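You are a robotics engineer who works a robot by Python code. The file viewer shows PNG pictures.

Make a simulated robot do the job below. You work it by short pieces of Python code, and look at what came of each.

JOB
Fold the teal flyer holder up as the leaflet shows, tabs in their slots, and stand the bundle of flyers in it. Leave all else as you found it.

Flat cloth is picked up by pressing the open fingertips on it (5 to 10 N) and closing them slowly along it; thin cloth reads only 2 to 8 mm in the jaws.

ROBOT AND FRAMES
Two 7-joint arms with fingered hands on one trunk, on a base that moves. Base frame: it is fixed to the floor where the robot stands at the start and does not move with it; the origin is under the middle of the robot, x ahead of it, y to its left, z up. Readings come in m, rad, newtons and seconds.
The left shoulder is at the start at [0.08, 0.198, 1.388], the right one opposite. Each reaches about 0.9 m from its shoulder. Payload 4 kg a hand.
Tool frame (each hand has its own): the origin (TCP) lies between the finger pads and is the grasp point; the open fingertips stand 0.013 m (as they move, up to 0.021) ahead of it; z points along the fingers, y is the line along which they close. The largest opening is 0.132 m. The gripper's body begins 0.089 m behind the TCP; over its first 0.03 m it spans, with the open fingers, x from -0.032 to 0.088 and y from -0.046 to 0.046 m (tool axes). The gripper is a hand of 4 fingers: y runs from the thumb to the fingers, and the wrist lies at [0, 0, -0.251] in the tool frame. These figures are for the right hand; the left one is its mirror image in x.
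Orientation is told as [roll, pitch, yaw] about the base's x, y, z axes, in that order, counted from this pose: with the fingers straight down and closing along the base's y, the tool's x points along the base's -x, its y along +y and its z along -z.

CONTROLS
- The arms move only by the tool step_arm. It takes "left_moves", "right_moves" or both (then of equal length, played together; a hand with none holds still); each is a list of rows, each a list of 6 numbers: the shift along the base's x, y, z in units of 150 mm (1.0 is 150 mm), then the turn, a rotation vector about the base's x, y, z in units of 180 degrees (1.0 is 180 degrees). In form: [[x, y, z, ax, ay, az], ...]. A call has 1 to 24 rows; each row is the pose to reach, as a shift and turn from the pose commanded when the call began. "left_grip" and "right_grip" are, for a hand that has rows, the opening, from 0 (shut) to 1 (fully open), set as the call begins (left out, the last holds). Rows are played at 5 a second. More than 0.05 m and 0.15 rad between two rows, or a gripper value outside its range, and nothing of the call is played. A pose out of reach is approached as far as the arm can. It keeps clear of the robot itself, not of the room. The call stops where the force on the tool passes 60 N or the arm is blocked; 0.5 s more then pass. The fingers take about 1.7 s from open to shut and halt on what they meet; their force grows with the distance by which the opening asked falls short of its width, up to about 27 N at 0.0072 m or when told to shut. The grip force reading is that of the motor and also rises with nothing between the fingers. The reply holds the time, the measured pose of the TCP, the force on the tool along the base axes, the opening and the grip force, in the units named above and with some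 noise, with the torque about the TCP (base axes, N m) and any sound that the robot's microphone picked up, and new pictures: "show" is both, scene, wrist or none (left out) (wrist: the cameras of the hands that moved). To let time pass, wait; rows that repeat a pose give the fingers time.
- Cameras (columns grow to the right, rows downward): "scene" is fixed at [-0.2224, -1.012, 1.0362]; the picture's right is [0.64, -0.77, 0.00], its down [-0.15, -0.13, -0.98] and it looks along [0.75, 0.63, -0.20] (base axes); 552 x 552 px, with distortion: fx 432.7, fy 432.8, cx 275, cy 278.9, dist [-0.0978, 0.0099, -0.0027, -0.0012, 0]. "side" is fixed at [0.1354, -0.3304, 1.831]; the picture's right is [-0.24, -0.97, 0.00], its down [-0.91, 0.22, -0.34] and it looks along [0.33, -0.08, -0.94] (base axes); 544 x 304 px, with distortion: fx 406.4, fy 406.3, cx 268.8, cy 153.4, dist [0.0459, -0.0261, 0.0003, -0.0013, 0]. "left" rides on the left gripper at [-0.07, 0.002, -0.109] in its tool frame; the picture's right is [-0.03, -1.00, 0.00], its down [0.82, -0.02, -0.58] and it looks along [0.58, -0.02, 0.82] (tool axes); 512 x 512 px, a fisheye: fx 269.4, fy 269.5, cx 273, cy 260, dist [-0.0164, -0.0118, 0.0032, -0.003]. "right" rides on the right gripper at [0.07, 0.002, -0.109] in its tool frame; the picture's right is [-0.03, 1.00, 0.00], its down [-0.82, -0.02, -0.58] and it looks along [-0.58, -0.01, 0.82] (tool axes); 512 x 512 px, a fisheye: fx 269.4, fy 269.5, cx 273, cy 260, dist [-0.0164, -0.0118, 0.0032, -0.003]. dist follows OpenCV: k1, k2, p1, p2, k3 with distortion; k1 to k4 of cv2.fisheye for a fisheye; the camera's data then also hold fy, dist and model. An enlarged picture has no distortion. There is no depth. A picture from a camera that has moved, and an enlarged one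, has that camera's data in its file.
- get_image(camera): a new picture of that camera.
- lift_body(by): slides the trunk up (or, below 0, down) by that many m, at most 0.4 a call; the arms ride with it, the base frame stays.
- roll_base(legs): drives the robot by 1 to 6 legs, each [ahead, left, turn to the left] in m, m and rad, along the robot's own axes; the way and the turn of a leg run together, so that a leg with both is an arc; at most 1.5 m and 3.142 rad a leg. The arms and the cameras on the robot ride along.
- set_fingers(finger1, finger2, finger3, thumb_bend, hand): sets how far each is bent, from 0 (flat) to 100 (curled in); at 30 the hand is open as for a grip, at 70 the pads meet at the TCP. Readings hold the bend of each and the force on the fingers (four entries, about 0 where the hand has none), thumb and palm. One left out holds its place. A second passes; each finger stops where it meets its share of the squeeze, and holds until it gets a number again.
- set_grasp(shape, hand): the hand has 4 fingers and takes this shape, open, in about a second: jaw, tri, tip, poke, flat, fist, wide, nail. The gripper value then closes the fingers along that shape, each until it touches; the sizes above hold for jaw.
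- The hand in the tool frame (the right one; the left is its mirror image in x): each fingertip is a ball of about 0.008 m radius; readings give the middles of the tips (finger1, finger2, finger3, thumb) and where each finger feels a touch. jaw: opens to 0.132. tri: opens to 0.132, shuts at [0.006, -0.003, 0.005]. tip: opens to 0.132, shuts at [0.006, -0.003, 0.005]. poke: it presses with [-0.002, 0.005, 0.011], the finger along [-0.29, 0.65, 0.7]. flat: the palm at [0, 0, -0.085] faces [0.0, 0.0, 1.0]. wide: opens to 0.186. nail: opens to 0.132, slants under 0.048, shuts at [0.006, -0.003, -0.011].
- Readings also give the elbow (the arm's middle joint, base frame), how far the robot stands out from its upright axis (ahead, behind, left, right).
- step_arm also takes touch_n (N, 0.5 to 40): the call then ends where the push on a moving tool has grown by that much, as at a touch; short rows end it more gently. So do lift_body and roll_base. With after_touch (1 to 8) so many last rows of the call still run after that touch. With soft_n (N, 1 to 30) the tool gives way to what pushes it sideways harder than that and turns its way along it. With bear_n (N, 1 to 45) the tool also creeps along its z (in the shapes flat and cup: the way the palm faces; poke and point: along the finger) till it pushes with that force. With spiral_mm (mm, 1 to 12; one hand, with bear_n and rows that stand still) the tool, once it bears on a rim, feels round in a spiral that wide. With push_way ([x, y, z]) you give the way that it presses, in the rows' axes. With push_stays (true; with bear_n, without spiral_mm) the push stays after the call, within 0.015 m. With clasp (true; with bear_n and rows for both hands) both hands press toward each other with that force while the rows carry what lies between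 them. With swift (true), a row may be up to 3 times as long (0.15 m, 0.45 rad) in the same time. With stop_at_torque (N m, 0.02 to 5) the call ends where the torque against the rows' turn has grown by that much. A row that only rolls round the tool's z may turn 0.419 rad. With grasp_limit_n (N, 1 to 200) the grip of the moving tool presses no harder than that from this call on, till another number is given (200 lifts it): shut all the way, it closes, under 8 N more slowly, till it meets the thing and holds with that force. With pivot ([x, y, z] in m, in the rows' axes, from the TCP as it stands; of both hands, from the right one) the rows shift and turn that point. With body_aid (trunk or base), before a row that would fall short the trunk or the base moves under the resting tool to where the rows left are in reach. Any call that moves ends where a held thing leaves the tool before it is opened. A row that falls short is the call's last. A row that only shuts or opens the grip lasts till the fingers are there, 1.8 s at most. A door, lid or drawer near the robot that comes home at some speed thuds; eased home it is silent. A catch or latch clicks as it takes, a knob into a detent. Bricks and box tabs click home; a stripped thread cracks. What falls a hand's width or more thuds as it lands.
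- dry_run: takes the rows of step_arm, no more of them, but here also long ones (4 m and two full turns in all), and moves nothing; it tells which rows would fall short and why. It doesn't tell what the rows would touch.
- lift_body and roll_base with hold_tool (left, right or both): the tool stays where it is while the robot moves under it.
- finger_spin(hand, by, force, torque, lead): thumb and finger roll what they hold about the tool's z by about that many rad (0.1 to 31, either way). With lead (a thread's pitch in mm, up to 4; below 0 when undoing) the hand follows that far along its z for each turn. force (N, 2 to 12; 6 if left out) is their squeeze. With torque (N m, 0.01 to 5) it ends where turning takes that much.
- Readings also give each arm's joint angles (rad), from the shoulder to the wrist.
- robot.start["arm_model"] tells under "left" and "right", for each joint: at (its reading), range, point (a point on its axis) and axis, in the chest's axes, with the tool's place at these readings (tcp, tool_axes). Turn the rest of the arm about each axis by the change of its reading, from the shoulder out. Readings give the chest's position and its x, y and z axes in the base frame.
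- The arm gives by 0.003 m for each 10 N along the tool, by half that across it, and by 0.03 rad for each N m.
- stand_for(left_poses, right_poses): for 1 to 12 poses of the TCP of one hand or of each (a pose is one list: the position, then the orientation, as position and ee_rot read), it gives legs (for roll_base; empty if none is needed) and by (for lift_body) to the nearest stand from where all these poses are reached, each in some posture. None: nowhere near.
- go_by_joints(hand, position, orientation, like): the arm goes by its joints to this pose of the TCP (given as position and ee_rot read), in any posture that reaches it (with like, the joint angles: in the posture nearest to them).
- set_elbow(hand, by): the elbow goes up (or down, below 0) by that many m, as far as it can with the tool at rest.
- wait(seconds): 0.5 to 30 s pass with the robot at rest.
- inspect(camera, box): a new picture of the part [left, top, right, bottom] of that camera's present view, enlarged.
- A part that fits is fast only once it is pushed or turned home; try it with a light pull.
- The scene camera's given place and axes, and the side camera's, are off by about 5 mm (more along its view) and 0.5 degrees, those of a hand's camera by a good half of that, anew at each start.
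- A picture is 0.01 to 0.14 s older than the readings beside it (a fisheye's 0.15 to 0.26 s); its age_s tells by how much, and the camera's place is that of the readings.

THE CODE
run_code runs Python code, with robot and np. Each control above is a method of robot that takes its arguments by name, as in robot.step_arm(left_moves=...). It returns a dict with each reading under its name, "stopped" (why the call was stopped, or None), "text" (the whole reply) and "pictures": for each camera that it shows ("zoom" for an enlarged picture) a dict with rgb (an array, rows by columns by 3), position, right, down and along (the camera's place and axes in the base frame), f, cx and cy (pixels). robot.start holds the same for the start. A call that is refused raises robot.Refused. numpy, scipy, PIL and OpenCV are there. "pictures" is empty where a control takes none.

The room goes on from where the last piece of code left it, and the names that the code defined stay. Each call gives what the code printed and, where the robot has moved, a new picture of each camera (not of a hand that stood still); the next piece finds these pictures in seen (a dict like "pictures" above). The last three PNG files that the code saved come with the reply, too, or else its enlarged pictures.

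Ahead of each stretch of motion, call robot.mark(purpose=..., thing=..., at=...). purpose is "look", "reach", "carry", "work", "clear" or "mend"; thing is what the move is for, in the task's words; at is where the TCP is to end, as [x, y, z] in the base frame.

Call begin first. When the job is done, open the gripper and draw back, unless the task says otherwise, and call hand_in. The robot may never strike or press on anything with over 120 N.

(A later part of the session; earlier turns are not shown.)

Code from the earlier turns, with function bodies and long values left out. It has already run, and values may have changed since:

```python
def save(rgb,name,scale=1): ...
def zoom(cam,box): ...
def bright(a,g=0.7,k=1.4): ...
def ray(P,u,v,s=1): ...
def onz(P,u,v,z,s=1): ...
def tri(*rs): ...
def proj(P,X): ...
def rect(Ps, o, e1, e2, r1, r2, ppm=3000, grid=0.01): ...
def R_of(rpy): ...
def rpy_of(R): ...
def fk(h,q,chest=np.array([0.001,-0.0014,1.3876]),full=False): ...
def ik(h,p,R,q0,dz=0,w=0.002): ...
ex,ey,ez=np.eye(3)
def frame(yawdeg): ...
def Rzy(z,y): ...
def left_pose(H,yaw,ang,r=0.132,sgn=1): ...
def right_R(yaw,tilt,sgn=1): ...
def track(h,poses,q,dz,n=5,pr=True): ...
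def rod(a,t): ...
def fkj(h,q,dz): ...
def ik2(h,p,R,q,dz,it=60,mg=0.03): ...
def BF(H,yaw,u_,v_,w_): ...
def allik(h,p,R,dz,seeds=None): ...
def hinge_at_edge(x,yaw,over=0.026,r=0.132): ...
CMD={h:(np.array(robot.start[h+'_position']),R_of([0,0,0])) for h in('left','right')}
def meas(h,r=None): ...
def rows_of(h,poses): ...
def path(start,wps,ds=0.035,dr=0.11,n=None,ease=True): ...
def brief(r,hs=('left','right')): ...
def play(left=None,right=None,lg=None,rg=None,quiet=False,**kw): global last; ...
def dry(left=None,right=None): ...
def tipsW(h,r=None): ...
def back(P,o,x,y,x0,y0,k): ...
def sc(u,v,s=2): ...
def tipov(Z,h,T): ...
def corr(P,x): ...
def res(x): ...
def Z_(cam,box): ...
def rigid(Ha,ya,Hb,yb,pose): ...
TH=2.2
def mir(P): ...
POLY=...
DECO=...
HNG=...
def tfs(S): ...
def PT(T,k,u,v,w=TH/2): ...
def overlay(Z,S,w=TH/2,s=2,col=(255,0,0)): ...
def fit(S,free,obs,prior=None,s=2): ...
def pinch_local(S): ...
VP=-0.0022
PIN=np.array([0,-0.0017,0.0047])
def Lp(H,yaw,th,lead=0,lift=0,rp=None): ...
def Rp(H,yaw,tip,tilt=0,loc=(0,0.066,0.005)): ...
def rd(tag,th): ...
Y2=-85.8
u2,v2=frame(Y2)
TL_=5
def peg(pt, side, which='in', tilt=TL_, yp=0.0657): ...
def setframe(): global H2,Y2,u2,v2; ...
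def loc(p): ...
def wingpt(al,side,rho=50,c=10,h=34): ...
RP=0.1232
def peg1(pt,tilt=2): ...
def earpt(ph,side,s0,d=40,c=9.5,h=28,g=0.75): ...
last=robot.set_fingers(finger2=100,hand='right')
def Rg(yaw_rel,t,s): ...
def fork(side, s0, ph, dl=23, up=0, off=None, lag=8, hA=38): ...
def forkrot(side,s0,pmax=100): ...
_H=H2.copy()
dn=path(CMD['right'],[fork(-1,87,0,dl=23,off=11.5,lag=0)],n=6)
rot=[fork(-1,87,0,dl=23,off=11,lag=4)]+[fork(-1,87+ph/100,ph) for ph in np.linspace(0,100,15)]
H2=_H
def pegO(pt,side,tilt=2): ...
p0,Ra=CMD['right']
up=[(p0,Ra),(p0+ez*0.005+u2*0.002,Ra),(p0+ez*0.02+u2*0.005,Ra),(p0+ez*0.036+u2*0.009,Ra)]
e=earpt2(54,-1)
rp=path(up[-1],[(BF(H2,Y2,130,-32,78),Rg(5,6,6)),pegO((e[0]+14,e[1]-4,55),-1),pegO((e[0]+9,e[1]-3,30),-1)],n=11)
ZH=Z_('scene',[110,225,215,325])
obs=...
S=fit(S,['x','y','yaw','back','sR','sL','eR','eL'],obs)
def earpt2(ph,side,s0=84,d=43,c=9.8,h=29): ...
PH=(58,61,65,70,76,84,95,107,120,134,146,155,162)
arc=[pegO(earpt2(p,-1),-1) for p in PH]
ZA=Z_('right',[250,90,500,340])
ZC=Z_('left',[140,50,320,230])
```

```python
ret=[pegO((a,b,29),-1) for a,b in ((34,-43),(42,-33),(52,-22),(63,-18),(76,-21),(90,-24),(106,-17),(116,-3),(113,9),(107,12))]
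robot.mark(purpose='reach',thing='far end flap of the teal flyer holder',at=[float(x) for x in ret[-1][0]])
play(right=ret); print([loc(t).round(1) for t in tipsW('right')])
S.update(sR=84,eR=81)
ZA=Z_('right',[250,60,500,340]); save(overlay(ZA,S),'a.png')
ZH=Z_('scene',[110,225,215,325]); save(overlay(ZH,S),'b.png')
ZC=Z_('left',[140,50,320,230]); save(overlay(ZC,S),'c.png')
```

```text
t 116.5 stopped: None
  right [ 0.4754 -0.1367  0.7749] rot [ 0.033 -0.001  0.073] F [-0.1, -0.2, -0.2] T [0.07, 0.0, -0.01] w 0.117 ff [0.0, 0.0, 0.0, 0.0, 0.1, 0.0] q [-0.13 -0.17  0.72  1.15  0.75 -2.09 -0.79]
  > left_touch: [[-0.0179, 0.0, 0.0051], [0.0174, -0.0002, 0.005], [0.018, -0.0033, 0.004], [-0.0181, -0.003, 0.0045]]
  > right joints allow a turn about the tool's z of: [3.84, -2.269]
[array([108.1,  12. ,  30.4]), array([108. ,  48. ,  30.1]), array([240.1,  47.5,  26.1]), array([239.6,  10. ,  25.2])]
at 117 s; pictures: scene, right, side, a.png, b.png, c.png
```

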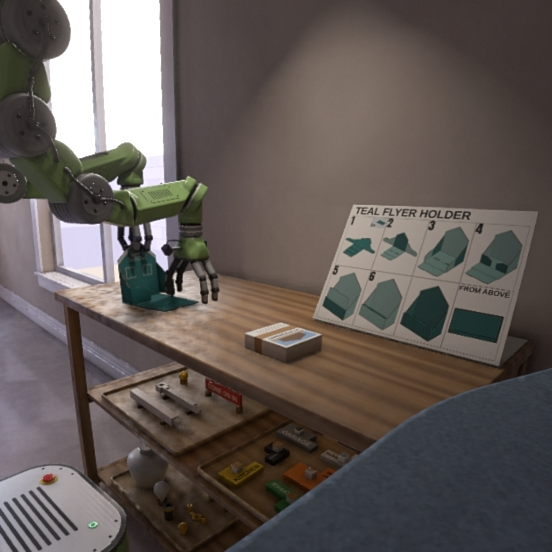

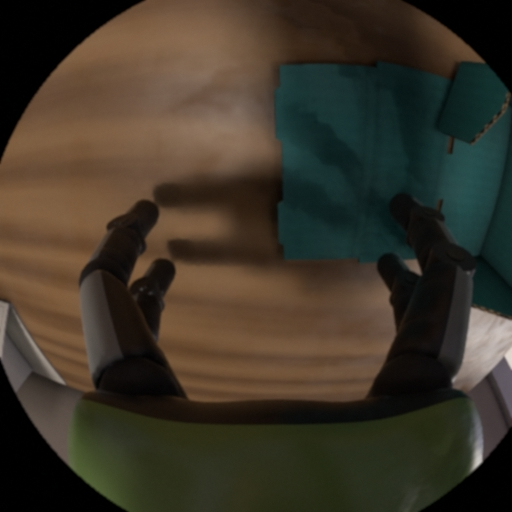

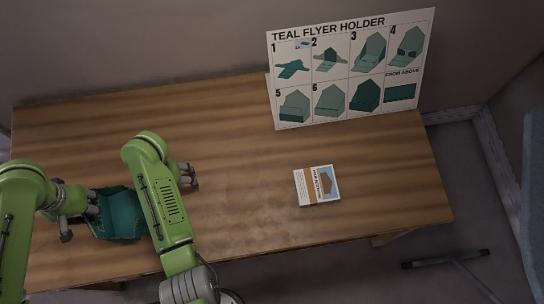

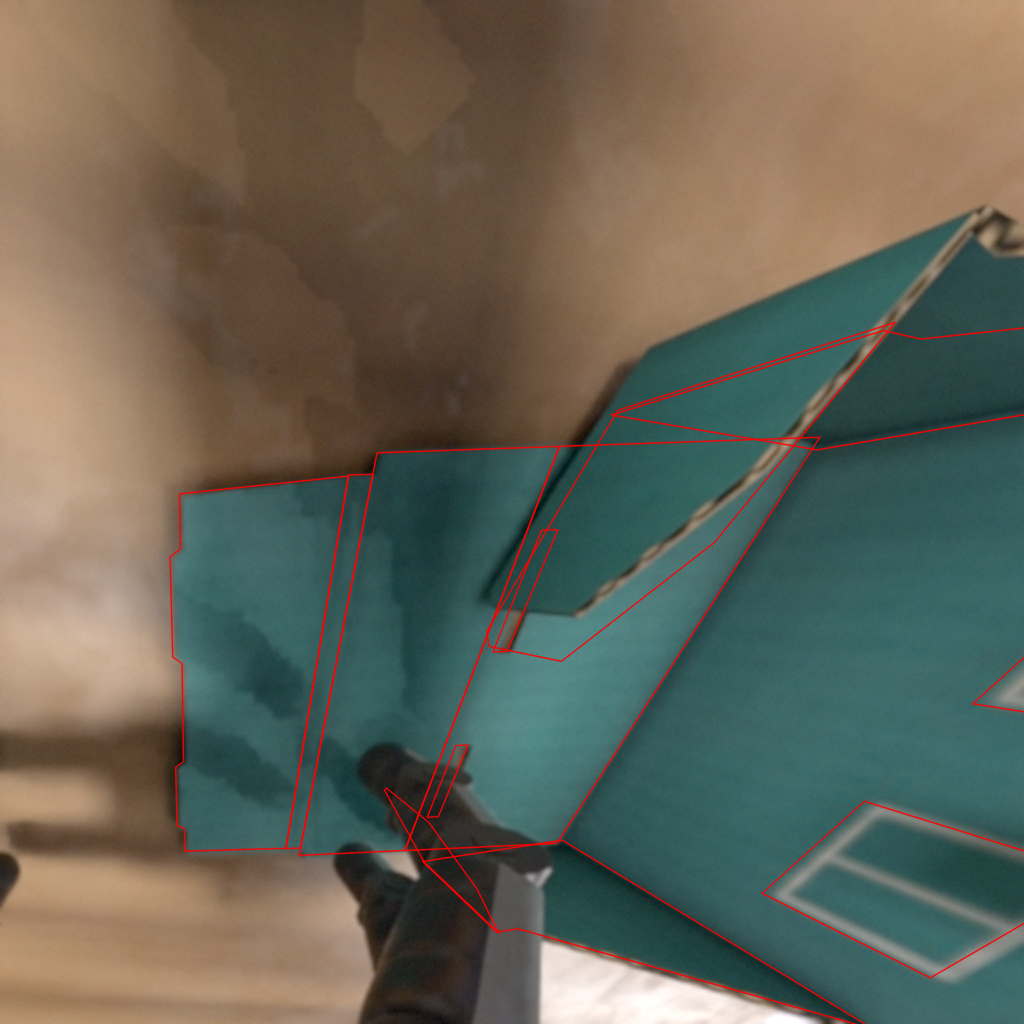

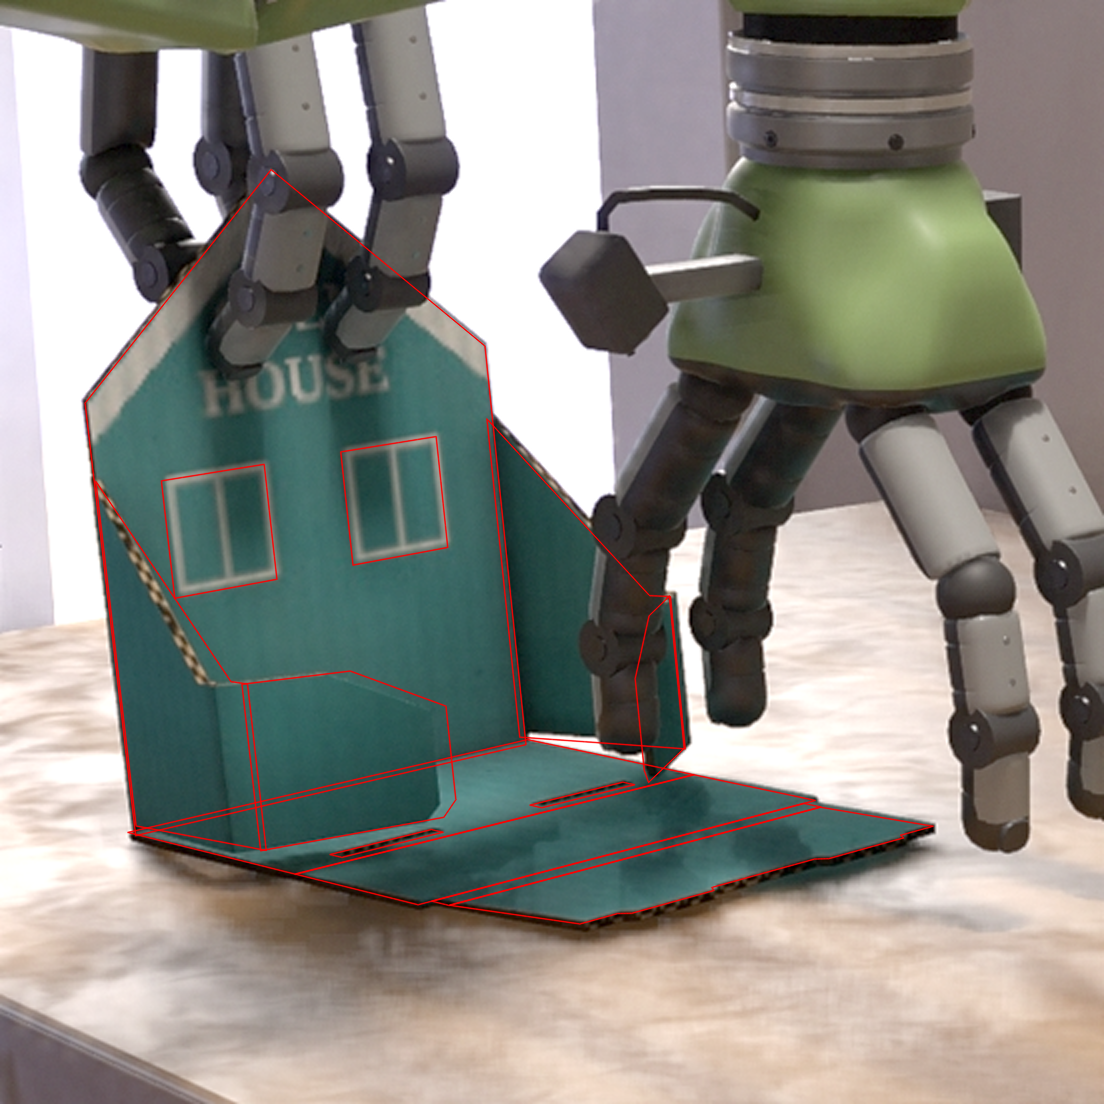

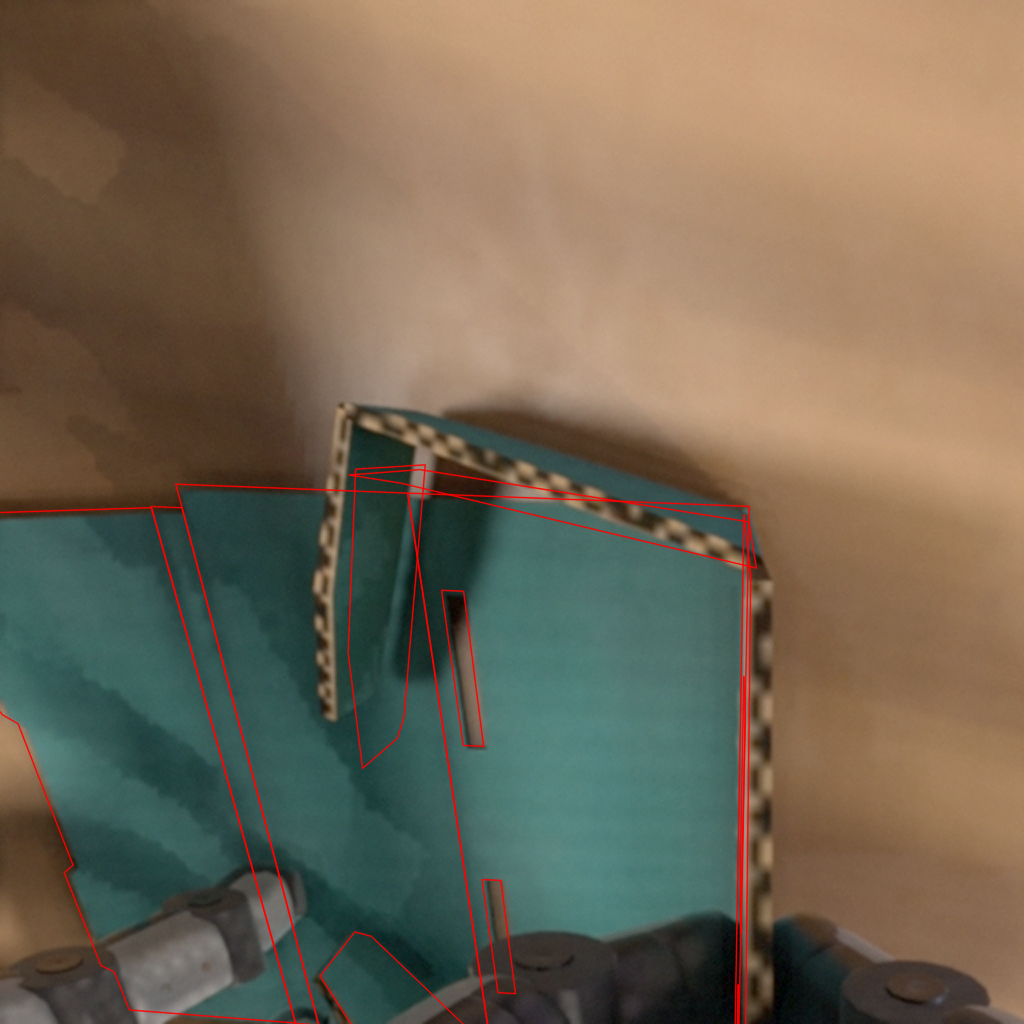

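```python
S.update(sR=76,eR=83)
def earpt3(ph,side,s0=86,d=44,c=9.8,h=29):
    de=np.interp(ph,[56,68,78,90,107,125,140,154],[0,11,17,19,16,9,5,3]); a=np.radians(s0+de); ps=a+np.radians(ph)
    uu_=66*np.sin(a)+d*np.sin(ps)-c*np.cos(ps); vv_=63.8+66*np.cos(a)+d*np.cos(ps)+c*np.sin(ps)
    return (uu_-h/np.tan(np.radians(S['back'])),side*vv_,h)
PH=(56,60,65,70,76,84,95,107,120,132,142,149,154)
print(np.round([earpt3(p,1) for p in PH],1).tolist())
arc=[pegO(earpt3(p,1),1) for p in PH]
robot.mark(purpose='work',thing='far end flap of the teal flyer holder',at=[float(x) for x in arc[-1][0]])
play(right=arc)
S.update(sL=89,eL=154)
ZA=Z_('right',[250,60,500,340]); save(overlay(ZA,S),'a.png')
ZC=Z_('left',[140,50,320,290]); save(overlay(ZC,S),'c.png')
```

```text
[[98.4, 39.8, 29.0], [94.4, 31.2, 29.0], [88.3, 21.2, 29.0], [81.7, 13.3, 29.0], [73.8, 6.7, 29.0], [65.4, 2.9, 29.0], [56.6, 2.9, 29.0], [49.6, 6.8, 29.0], [44.7, 14.8, 29.0], [39.4, 22.2, 29.0], [34.7, 28.5, 29.0], [31.2, 32.9, 29.0], [29.0, 36.2, 29.0]]
t 119.4 stopped: None
  right [ 0.4559 -0.059   0.7752] rot [ 0.033 -0.001  0.073] F [0.2, 0.0, 0.0] T [0.03, 0.02, 0.05] w 0.1175 ff [0.0, 0.5, 0.0, 0.0, 0.0, 0.1] q [-0.33 -0.18  0.76  1.13  0.74 -2.09 -0.6 ]
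  > left_touch: [[-0.0185, -0.0003, 0.0047], [0.0177, -0.0002, 0.0041], [0.0173, -0.0024, 0.0044], [-0.0176, -0.0036, 0.0039]]
  > right_touch: [-, [-0.0241, 0.0721, 0.0054], -, -]
  > right joints allow a turn about the tool's z of: [3.665, -2.443]
at 119 s; pictures: scene, right, side, a.png, c.png
```

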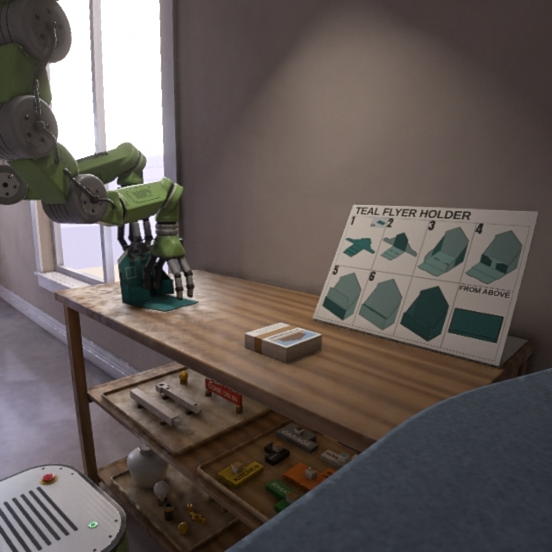

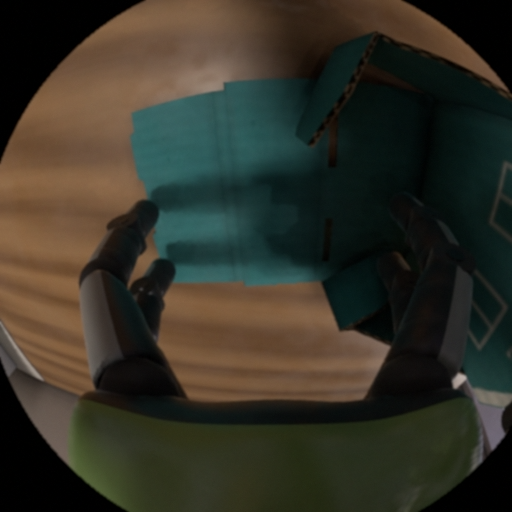

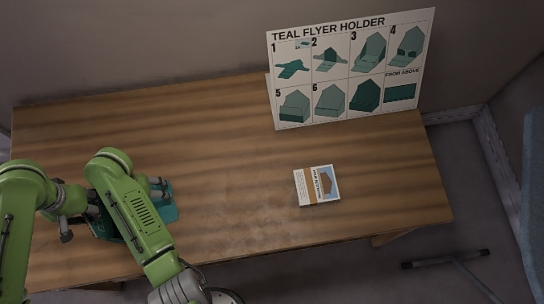

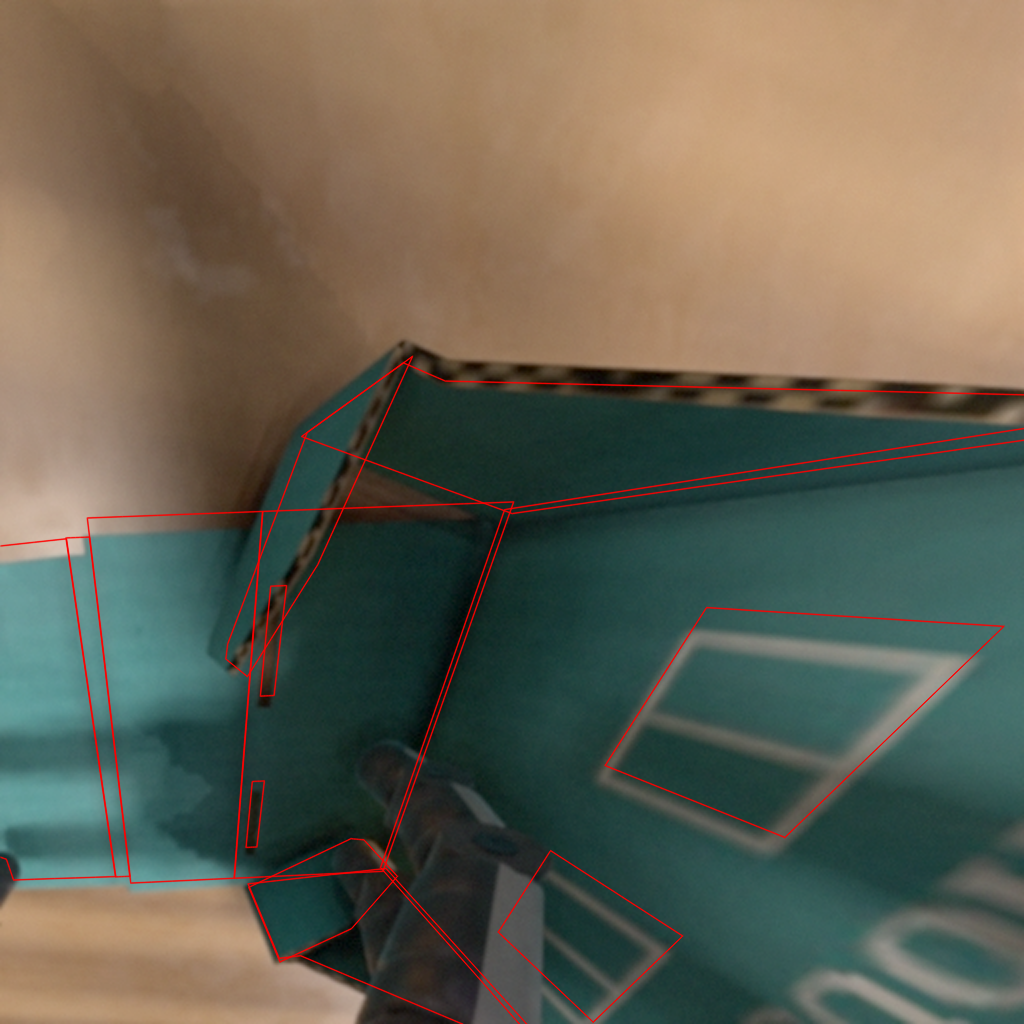

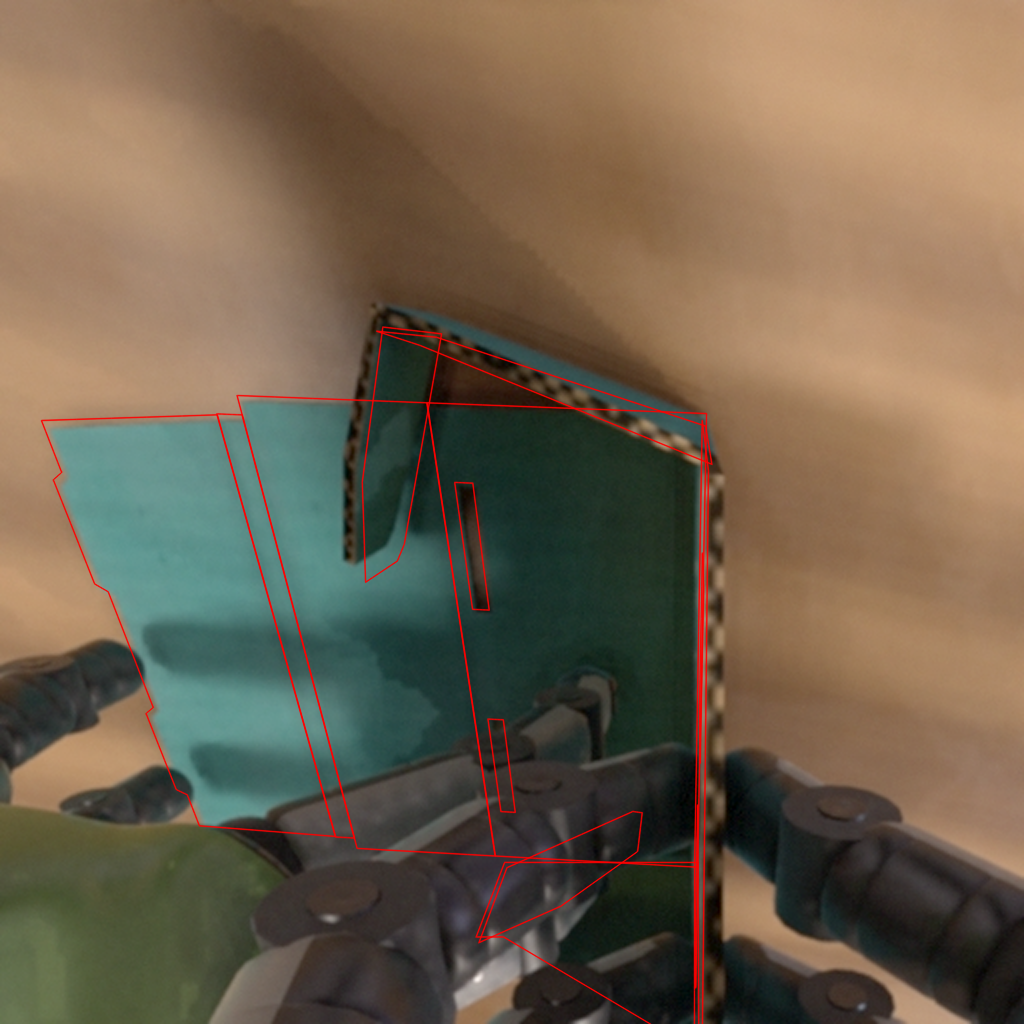

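```python
Zs=Z_('scene',[110,225,215,325]); Zl=Z_('left',[120,50,330,280]); Zr=Z_('right',[200,60,500,360])
save(overlay(Zs,S),'a.png'); save(overlay(Zl,S),'b.png'); save(overlay(Zr,S),'c.png')
print(HNG); print(POLY); print(DECO); print(TH,RP,VP,PIN,TL_)
```

```text
{'back': ('base', (0, 0, 0), (0, 1, 0)), 'sL': ('back', (0, 63.8, 0), (1, 0, 0)), 'eL': ('sL', (0, 129, 0), (1, 0, 0)), 'sR': ('back', (0, -63.8, 0), (-1, 0, 0)), 'eR': ('sR', (0, -129, 0), (-1, 0, 0)), 'front': ('base', (70, 0, 0), (0, -1, 0)), 'strip': ('front', (118.4, 0, 0), (0, -1, 0)), 'inner': ('strip', (125, 0, 0), (0, -1, 0))}
{'base': [(0, -65.3), (70, -65.3), (70, 65.3), (0, 65.3)], 'back': [(0, -63.8), (0, 63.8), (-114, 63.8), (-168.8, 0), (-114, -63.8)], 'sL': [(-2.3, 63.8), (-2.3, 129), (-45, 129), (-45, 121), (-93.5, 63.8)], 'eL': [(-2.3, 129), (-2.3, 177.5), (-6.3, 181.2), (-31, 181.2), (-44, 157), (-45, 129)], 'sR': [(-2.3, -63.8), (-2.3, -129), (-45, -129), (-45, -121), (-93.5, -63.8)], 'eR': [(-2.3, -129), (-2.3, -177.5), (-6.3, -181.2), (-31, -181.2), (-44, -157), (-45, -129)], 'front': [(70, -65.3), (118.4, -65.3), (118.4, 65.3), (70, 65.3)], 'strip': [(118.4, -61.2), (125, -61.2), (125, 61.2), (118.4, 61.2)], 'inner': [(125, -61), (170.6, -58.4), (170.6, -46.8), (173.6, -45), (173.6, -19), (170.6, -17), (170.6, 17), (173.6, 19), (173.6, 45), (170.6, 46.8), (170.6, 58.4), (125, 61)]}
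{'back': [[(-91, 12.3), (-59.8, 12.3), (-59.8, 44.1), (-91, 44.1)], [(-91, -12.3), (-59.8, -12.3), (-59.8, -44.1), (-91, -44.1)]], 'base': [[(61, 16.2), (65.8, 16.2), (65.8, 48), (61, 48)], [(61, -16.2), (65.8, -16.2), (65.8, -48), (61, -48)]]}
2.2 0.1232 -0.0022 [ 0.     -0.0017  0.0047] 5
at 119 s; pictures: a.png, b.png, c.png
```

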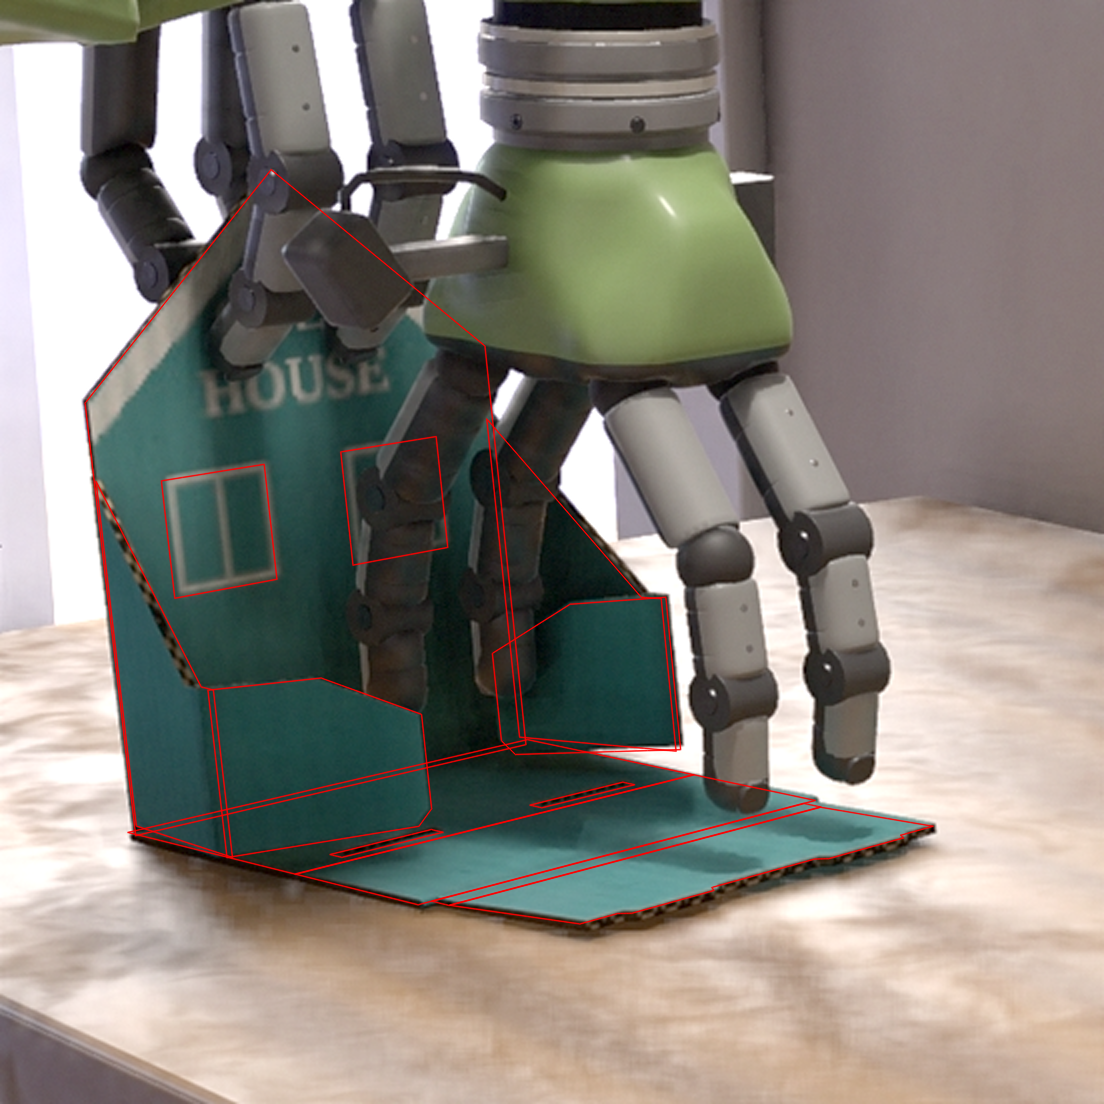

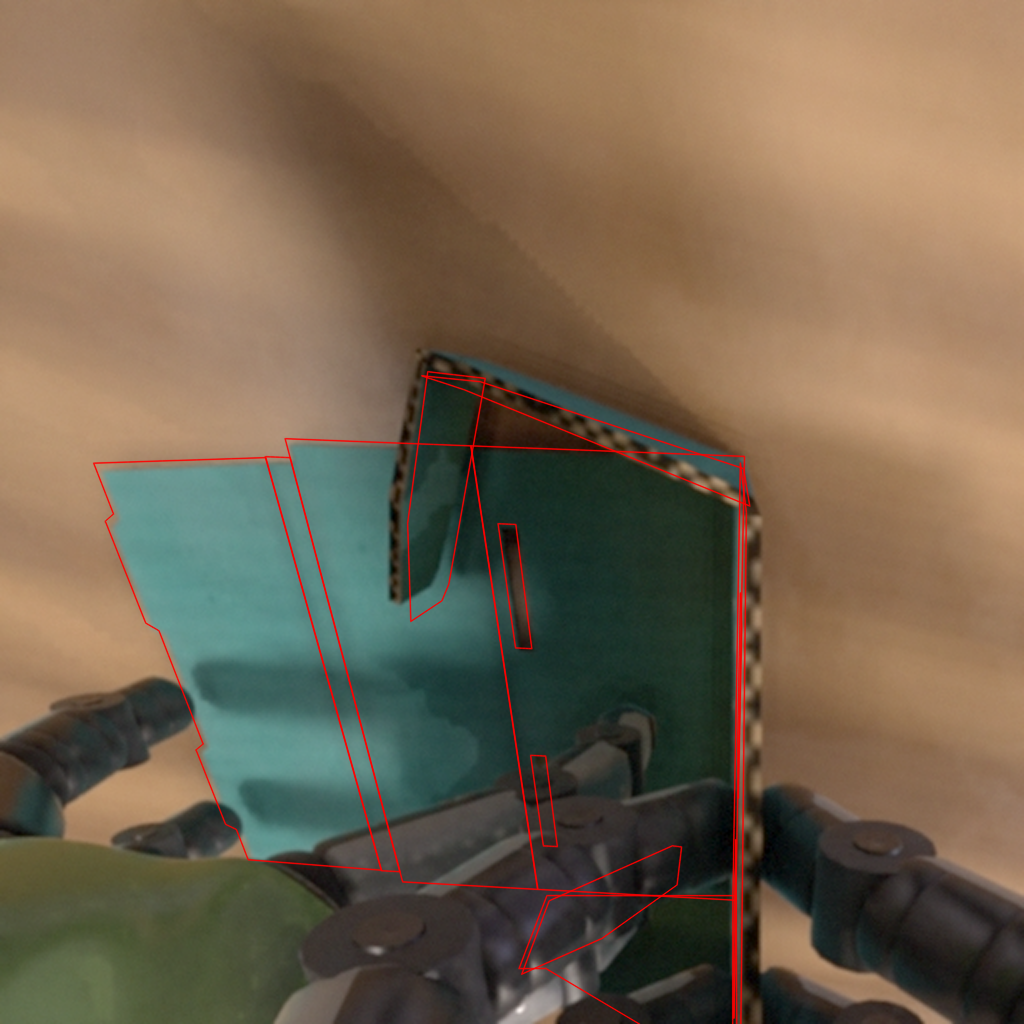

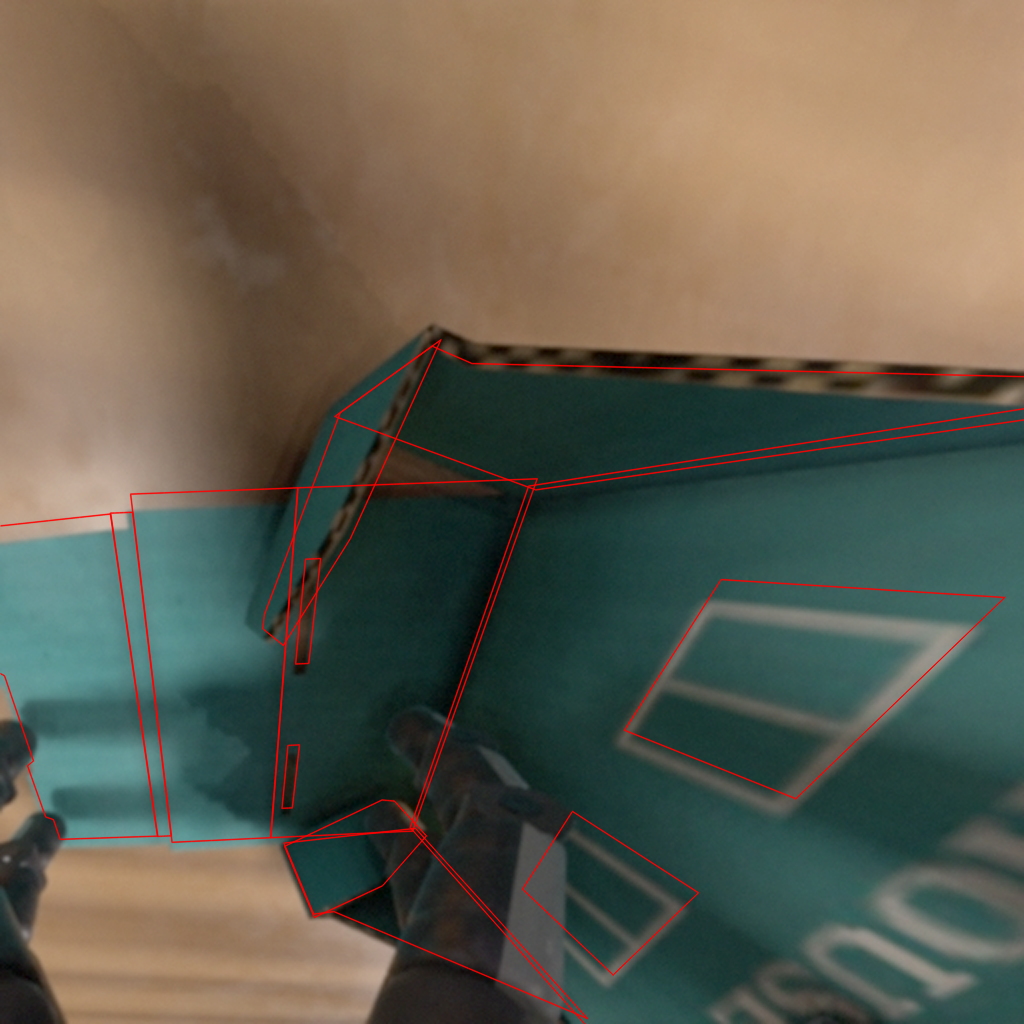

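```python
Z1=Z_('scene',[168,285,202,319]); save(bright(Z1['rgb']),'a.png',2)
T=tipsW('right'); 
Zf=Z_('right',[0,0,511,511]) if False else None
im=robot.get_image(camera='right')['pictures']['right']; print(im['rgb'].shape)
save(bright(im['rgb']),'b.png',2)
Z3=Z_('right',[130,230,230,330]); save(bright(Z3['rgb']),'c.png',2)
print([loc(t) for t in T])
```

```text
(512, 512, 3)
[array([29.1136, -1.4741, 30.6654]), array([28.5673, 34.9299, 28.7227]), array([161.162 ,  33.9976,  26.446 ]), array([160.6096,  -3.4999,  25.5222])]
at 119 s; pictures: a.png, b.png, c.png
```

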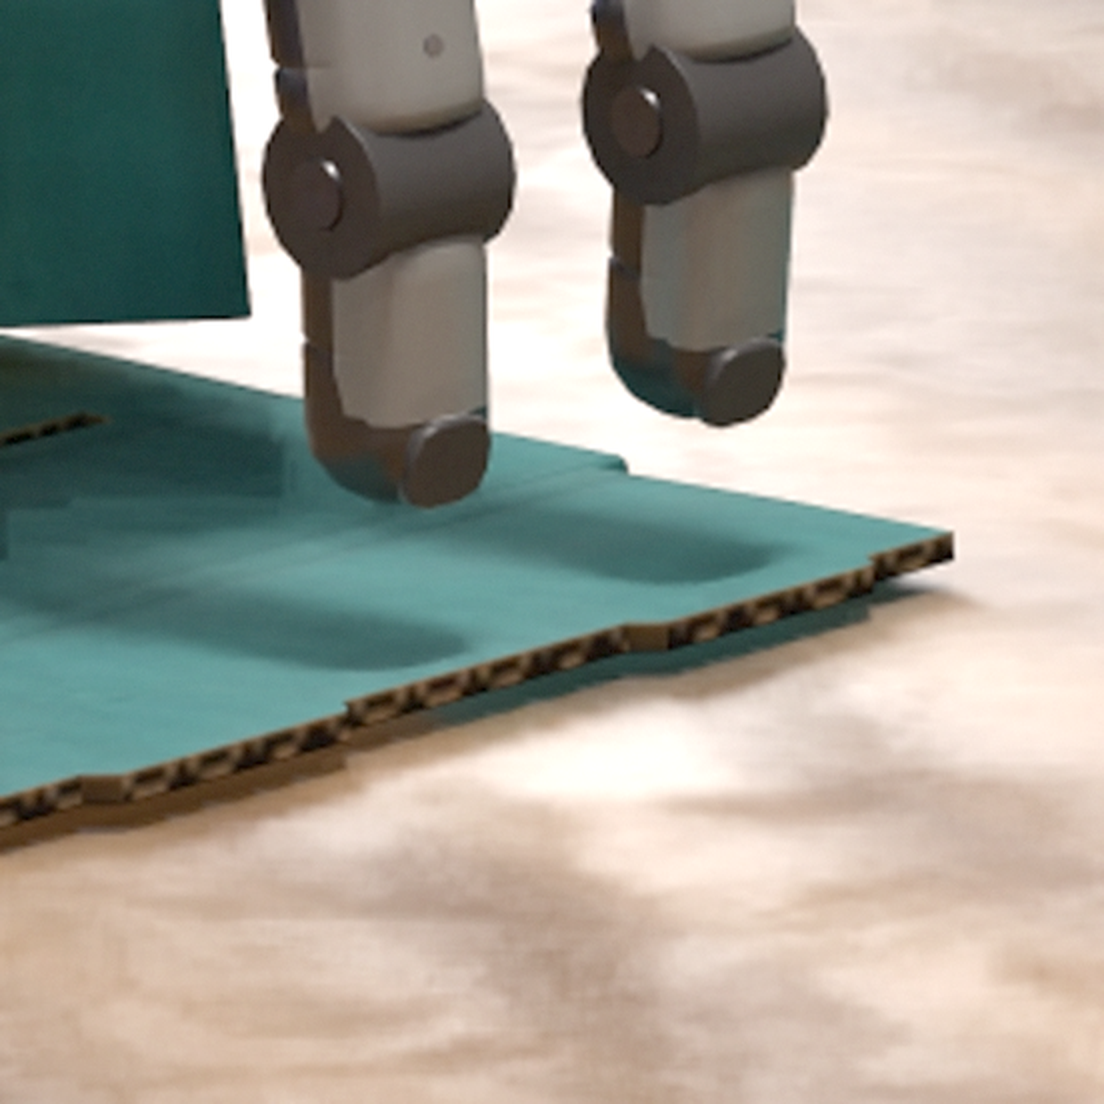

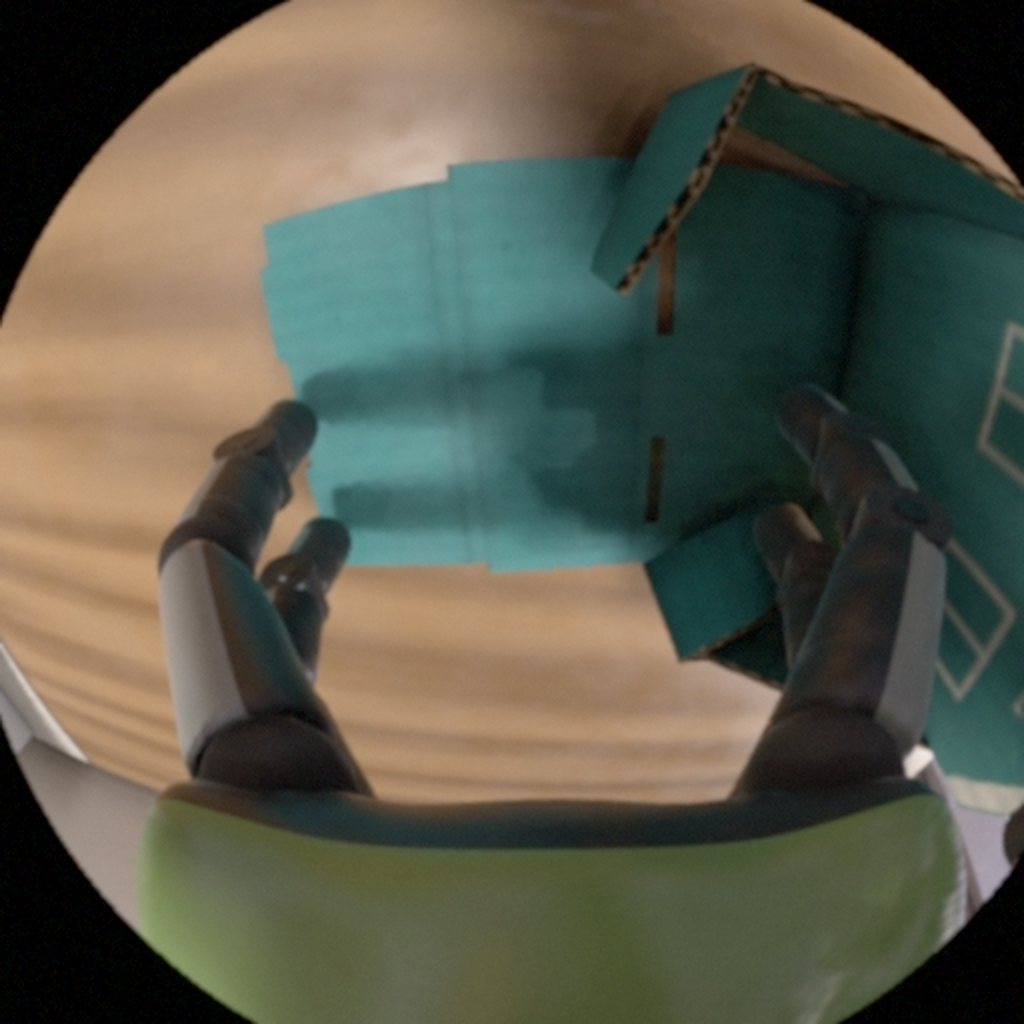

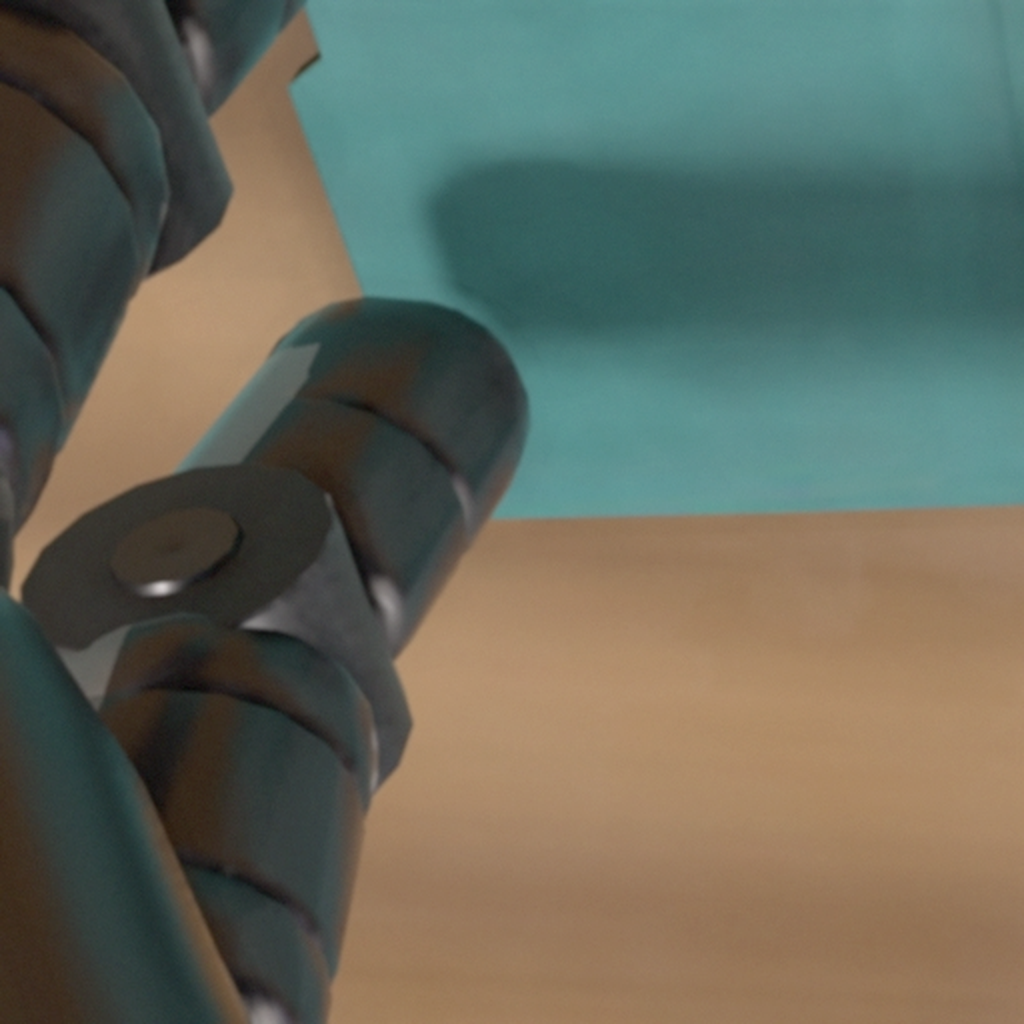

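```python
setframe()
CMD['left']=meas('left'); L0=meas('left')
def rotabout(P,c,ax,deg):
    Q=rod(ax,np.radians(deg)); return c+Q@(P[0]-c),Q@P[1]
def Lx(dlean,roll,lift):
    P=rotabout(L0,H2,v2,dlean)           # + leans the wall forward
    P=rotabout(P,H2+0.0653*v2-0.0011*ez,u2,-roll)
    return P[0]+ez*lift/1000,P[1]
def Fp(tip,t,w): return Rp(H2,Y2,tip,t,(0,-(w/2+8)/1000,0.005))
def Bp(tip,t,w): return Rp(H2,Y2,tip,t,(0,(w/2+8)/1000,0.005))
print(loc(L0[0]),loc(Lx(-7.6,0,0)[0]),loc(Lx(-7.6,15,3)[0]))
ret=path(CMD['right'],[pegO((u,v,29),+1) for u,v in [(36,38),(46,27),(58,23),(72,24),(86,28),(94,29)]],ds=0.014)
print(len(ret))
mid=Rp(H2,Y2,(172,-6,52),16,(0,0,0))
R2=path(ret[-1],[mid,Fp((194,-28,24),36,45),Fp((190,-28,11.5),40,45)],ds=0.02,dr=0.09)
n=len(R2); print(n)
L2=path(L0,[Lx(-1,0.5,3),Lx(-7.6,15,3)],n=n)
for P in R2: print(np.round(loc(P[0])))
dry(None,ret+R2); dry(L2,None)
```

```text
[ -9.3242  -2.1679 126.8   ] [-26.0124  -2.1679 124.4529] [-26.0124  32.6265 140.6368]
7
9
[164.   7.  38.]
[168.   2.  46.]
[171.  -3.  51.]
[172.  -9.  52.]
[172. -16.  51.]
[172. -23.  50.]
[172. -27.  48.]
[172. -28.  45.]
[170. -28.  35.]
every row is in reach
right fingertips at the last pose, as now bent (base frame): [[0.395, -0.085, 0.816], [0.431, -0.081, 0.816], [0.439, -0.183, 0.731], [0.402, -0.185, 0.731]]
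every row is in reach
left fingertips at the last pose, as now bent (base frame): [[0.445, 0.055, 0.882], [0.479, 0.059, 0.873], [0.477, 0.07, 0.87], [0.443, 0.067, 0.88]]
at 119 s; pictures: scene, side
```

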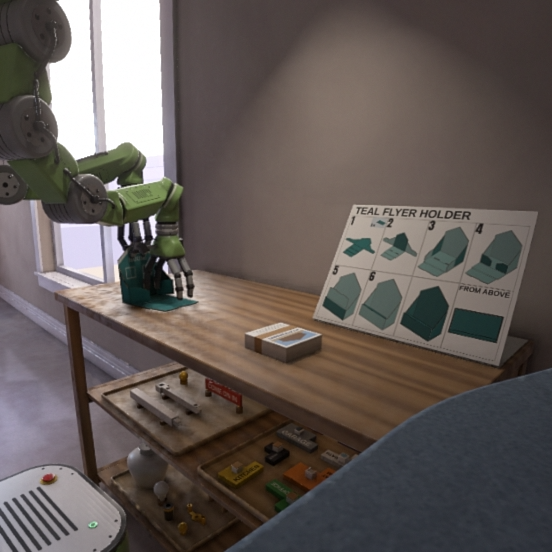

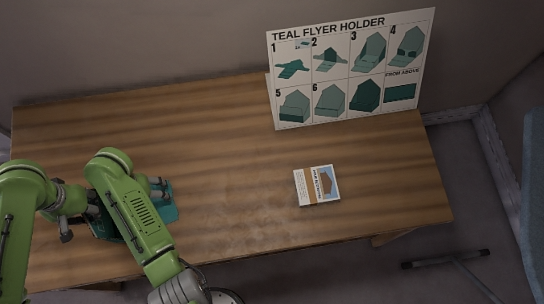

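```python
R2=path(ret[-1],[mid,Fp((198,-28,24),36,45),Fp((194,-28,12),40,45)],ds=0.016,dr=0.08)
n=len(R2)+1; R2=path(ret[-1],[mid,Fp((198,-28,24),36,45),Fp((194,-28,12),40,45)],ds=0.016,dr=0.08,n=n)
L2=path(L0,[Lx(-1,0.5,3),Lx(-7.6,15,3)],n=n)
robot.mark(purpose='clear',thing='far end flap of the teal flyer holder',at=[float(x) for x in ret[-1][0]])
play(right=ret,quiet=True)
if not last['stopped']:
    robot.mark(purpose='reach',thing='front wall of the teal flyer holder',at=[float(x) for x in R2[-1][0]])
    play(left=L2,right=R2,rg=45/132)
print([np.round(loc(t),1) for t in tipsW('right')])
S0=dict(S)
S1=dict(S); S1.update(back=78,eL=78,sL=88,sR=73,roll=-15,z=S['z']+0.003+0.0653*np.sin(np.radians(15)))
Zs=Z_('scene',[110,225,215,325]); Zl=Z_('left',[100,30,350,300]); Zr=Z_('right',[150,60,450,360])
save(overlay(Zs,S1),'a.png'); save(overlay(Zl,S1),'b.png'); save(overlay(Zr,S1),'c.png')
```

```text
t 123.9 stopped: None
  left [0.4624 0.062  0.881 ] rot [ 0.188 -0.263 -3.063] F [0.5, 0.9, 2.4] T [-0.04, -0.03, 0.01] w 0.0004 ff [26.6, 25.9, 25.3, 0.0, 27.2, 0.1] q [-0.19 -0.14  1.22  0.7   1.31 -2.57 -0.16]
  right [ 0.4182 -0.1416  0.7779] rot [ 0.697 -0.001  0.071] F [-0.4, -0.3, -0.8] T [0.0, -0.02, 0.01] w 0.0456 ff [0.0, 0.0, 0.1, 0.1, 0.1, 0.0] q [ 0.29 -0.31  0.79  1.06  1.45 -2.22 -1.08]
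  > left_touch: [[-0.0176, -0.0004, 0.0052], [0.0173, -0.0001, 0.0053], [0.0177, -0.0022, 0.0054], [-0.0173, -0.0024, 0.0045]]
  > left joints allow a turn about the tool's z of: [2.967, -3.491]
  > right joints allow a turn about the tool's z of: [4.538, -2.094]
[array([148.3, -45.2,  51.8]), array([148.4,  -8.9,  50.9]), array([194.8,  -9.5,  12.9]), array([195.2, -47. ,  11.8])]
at 124 s; pictures: scene, right, left, side, a.png, b.png, c.png
```

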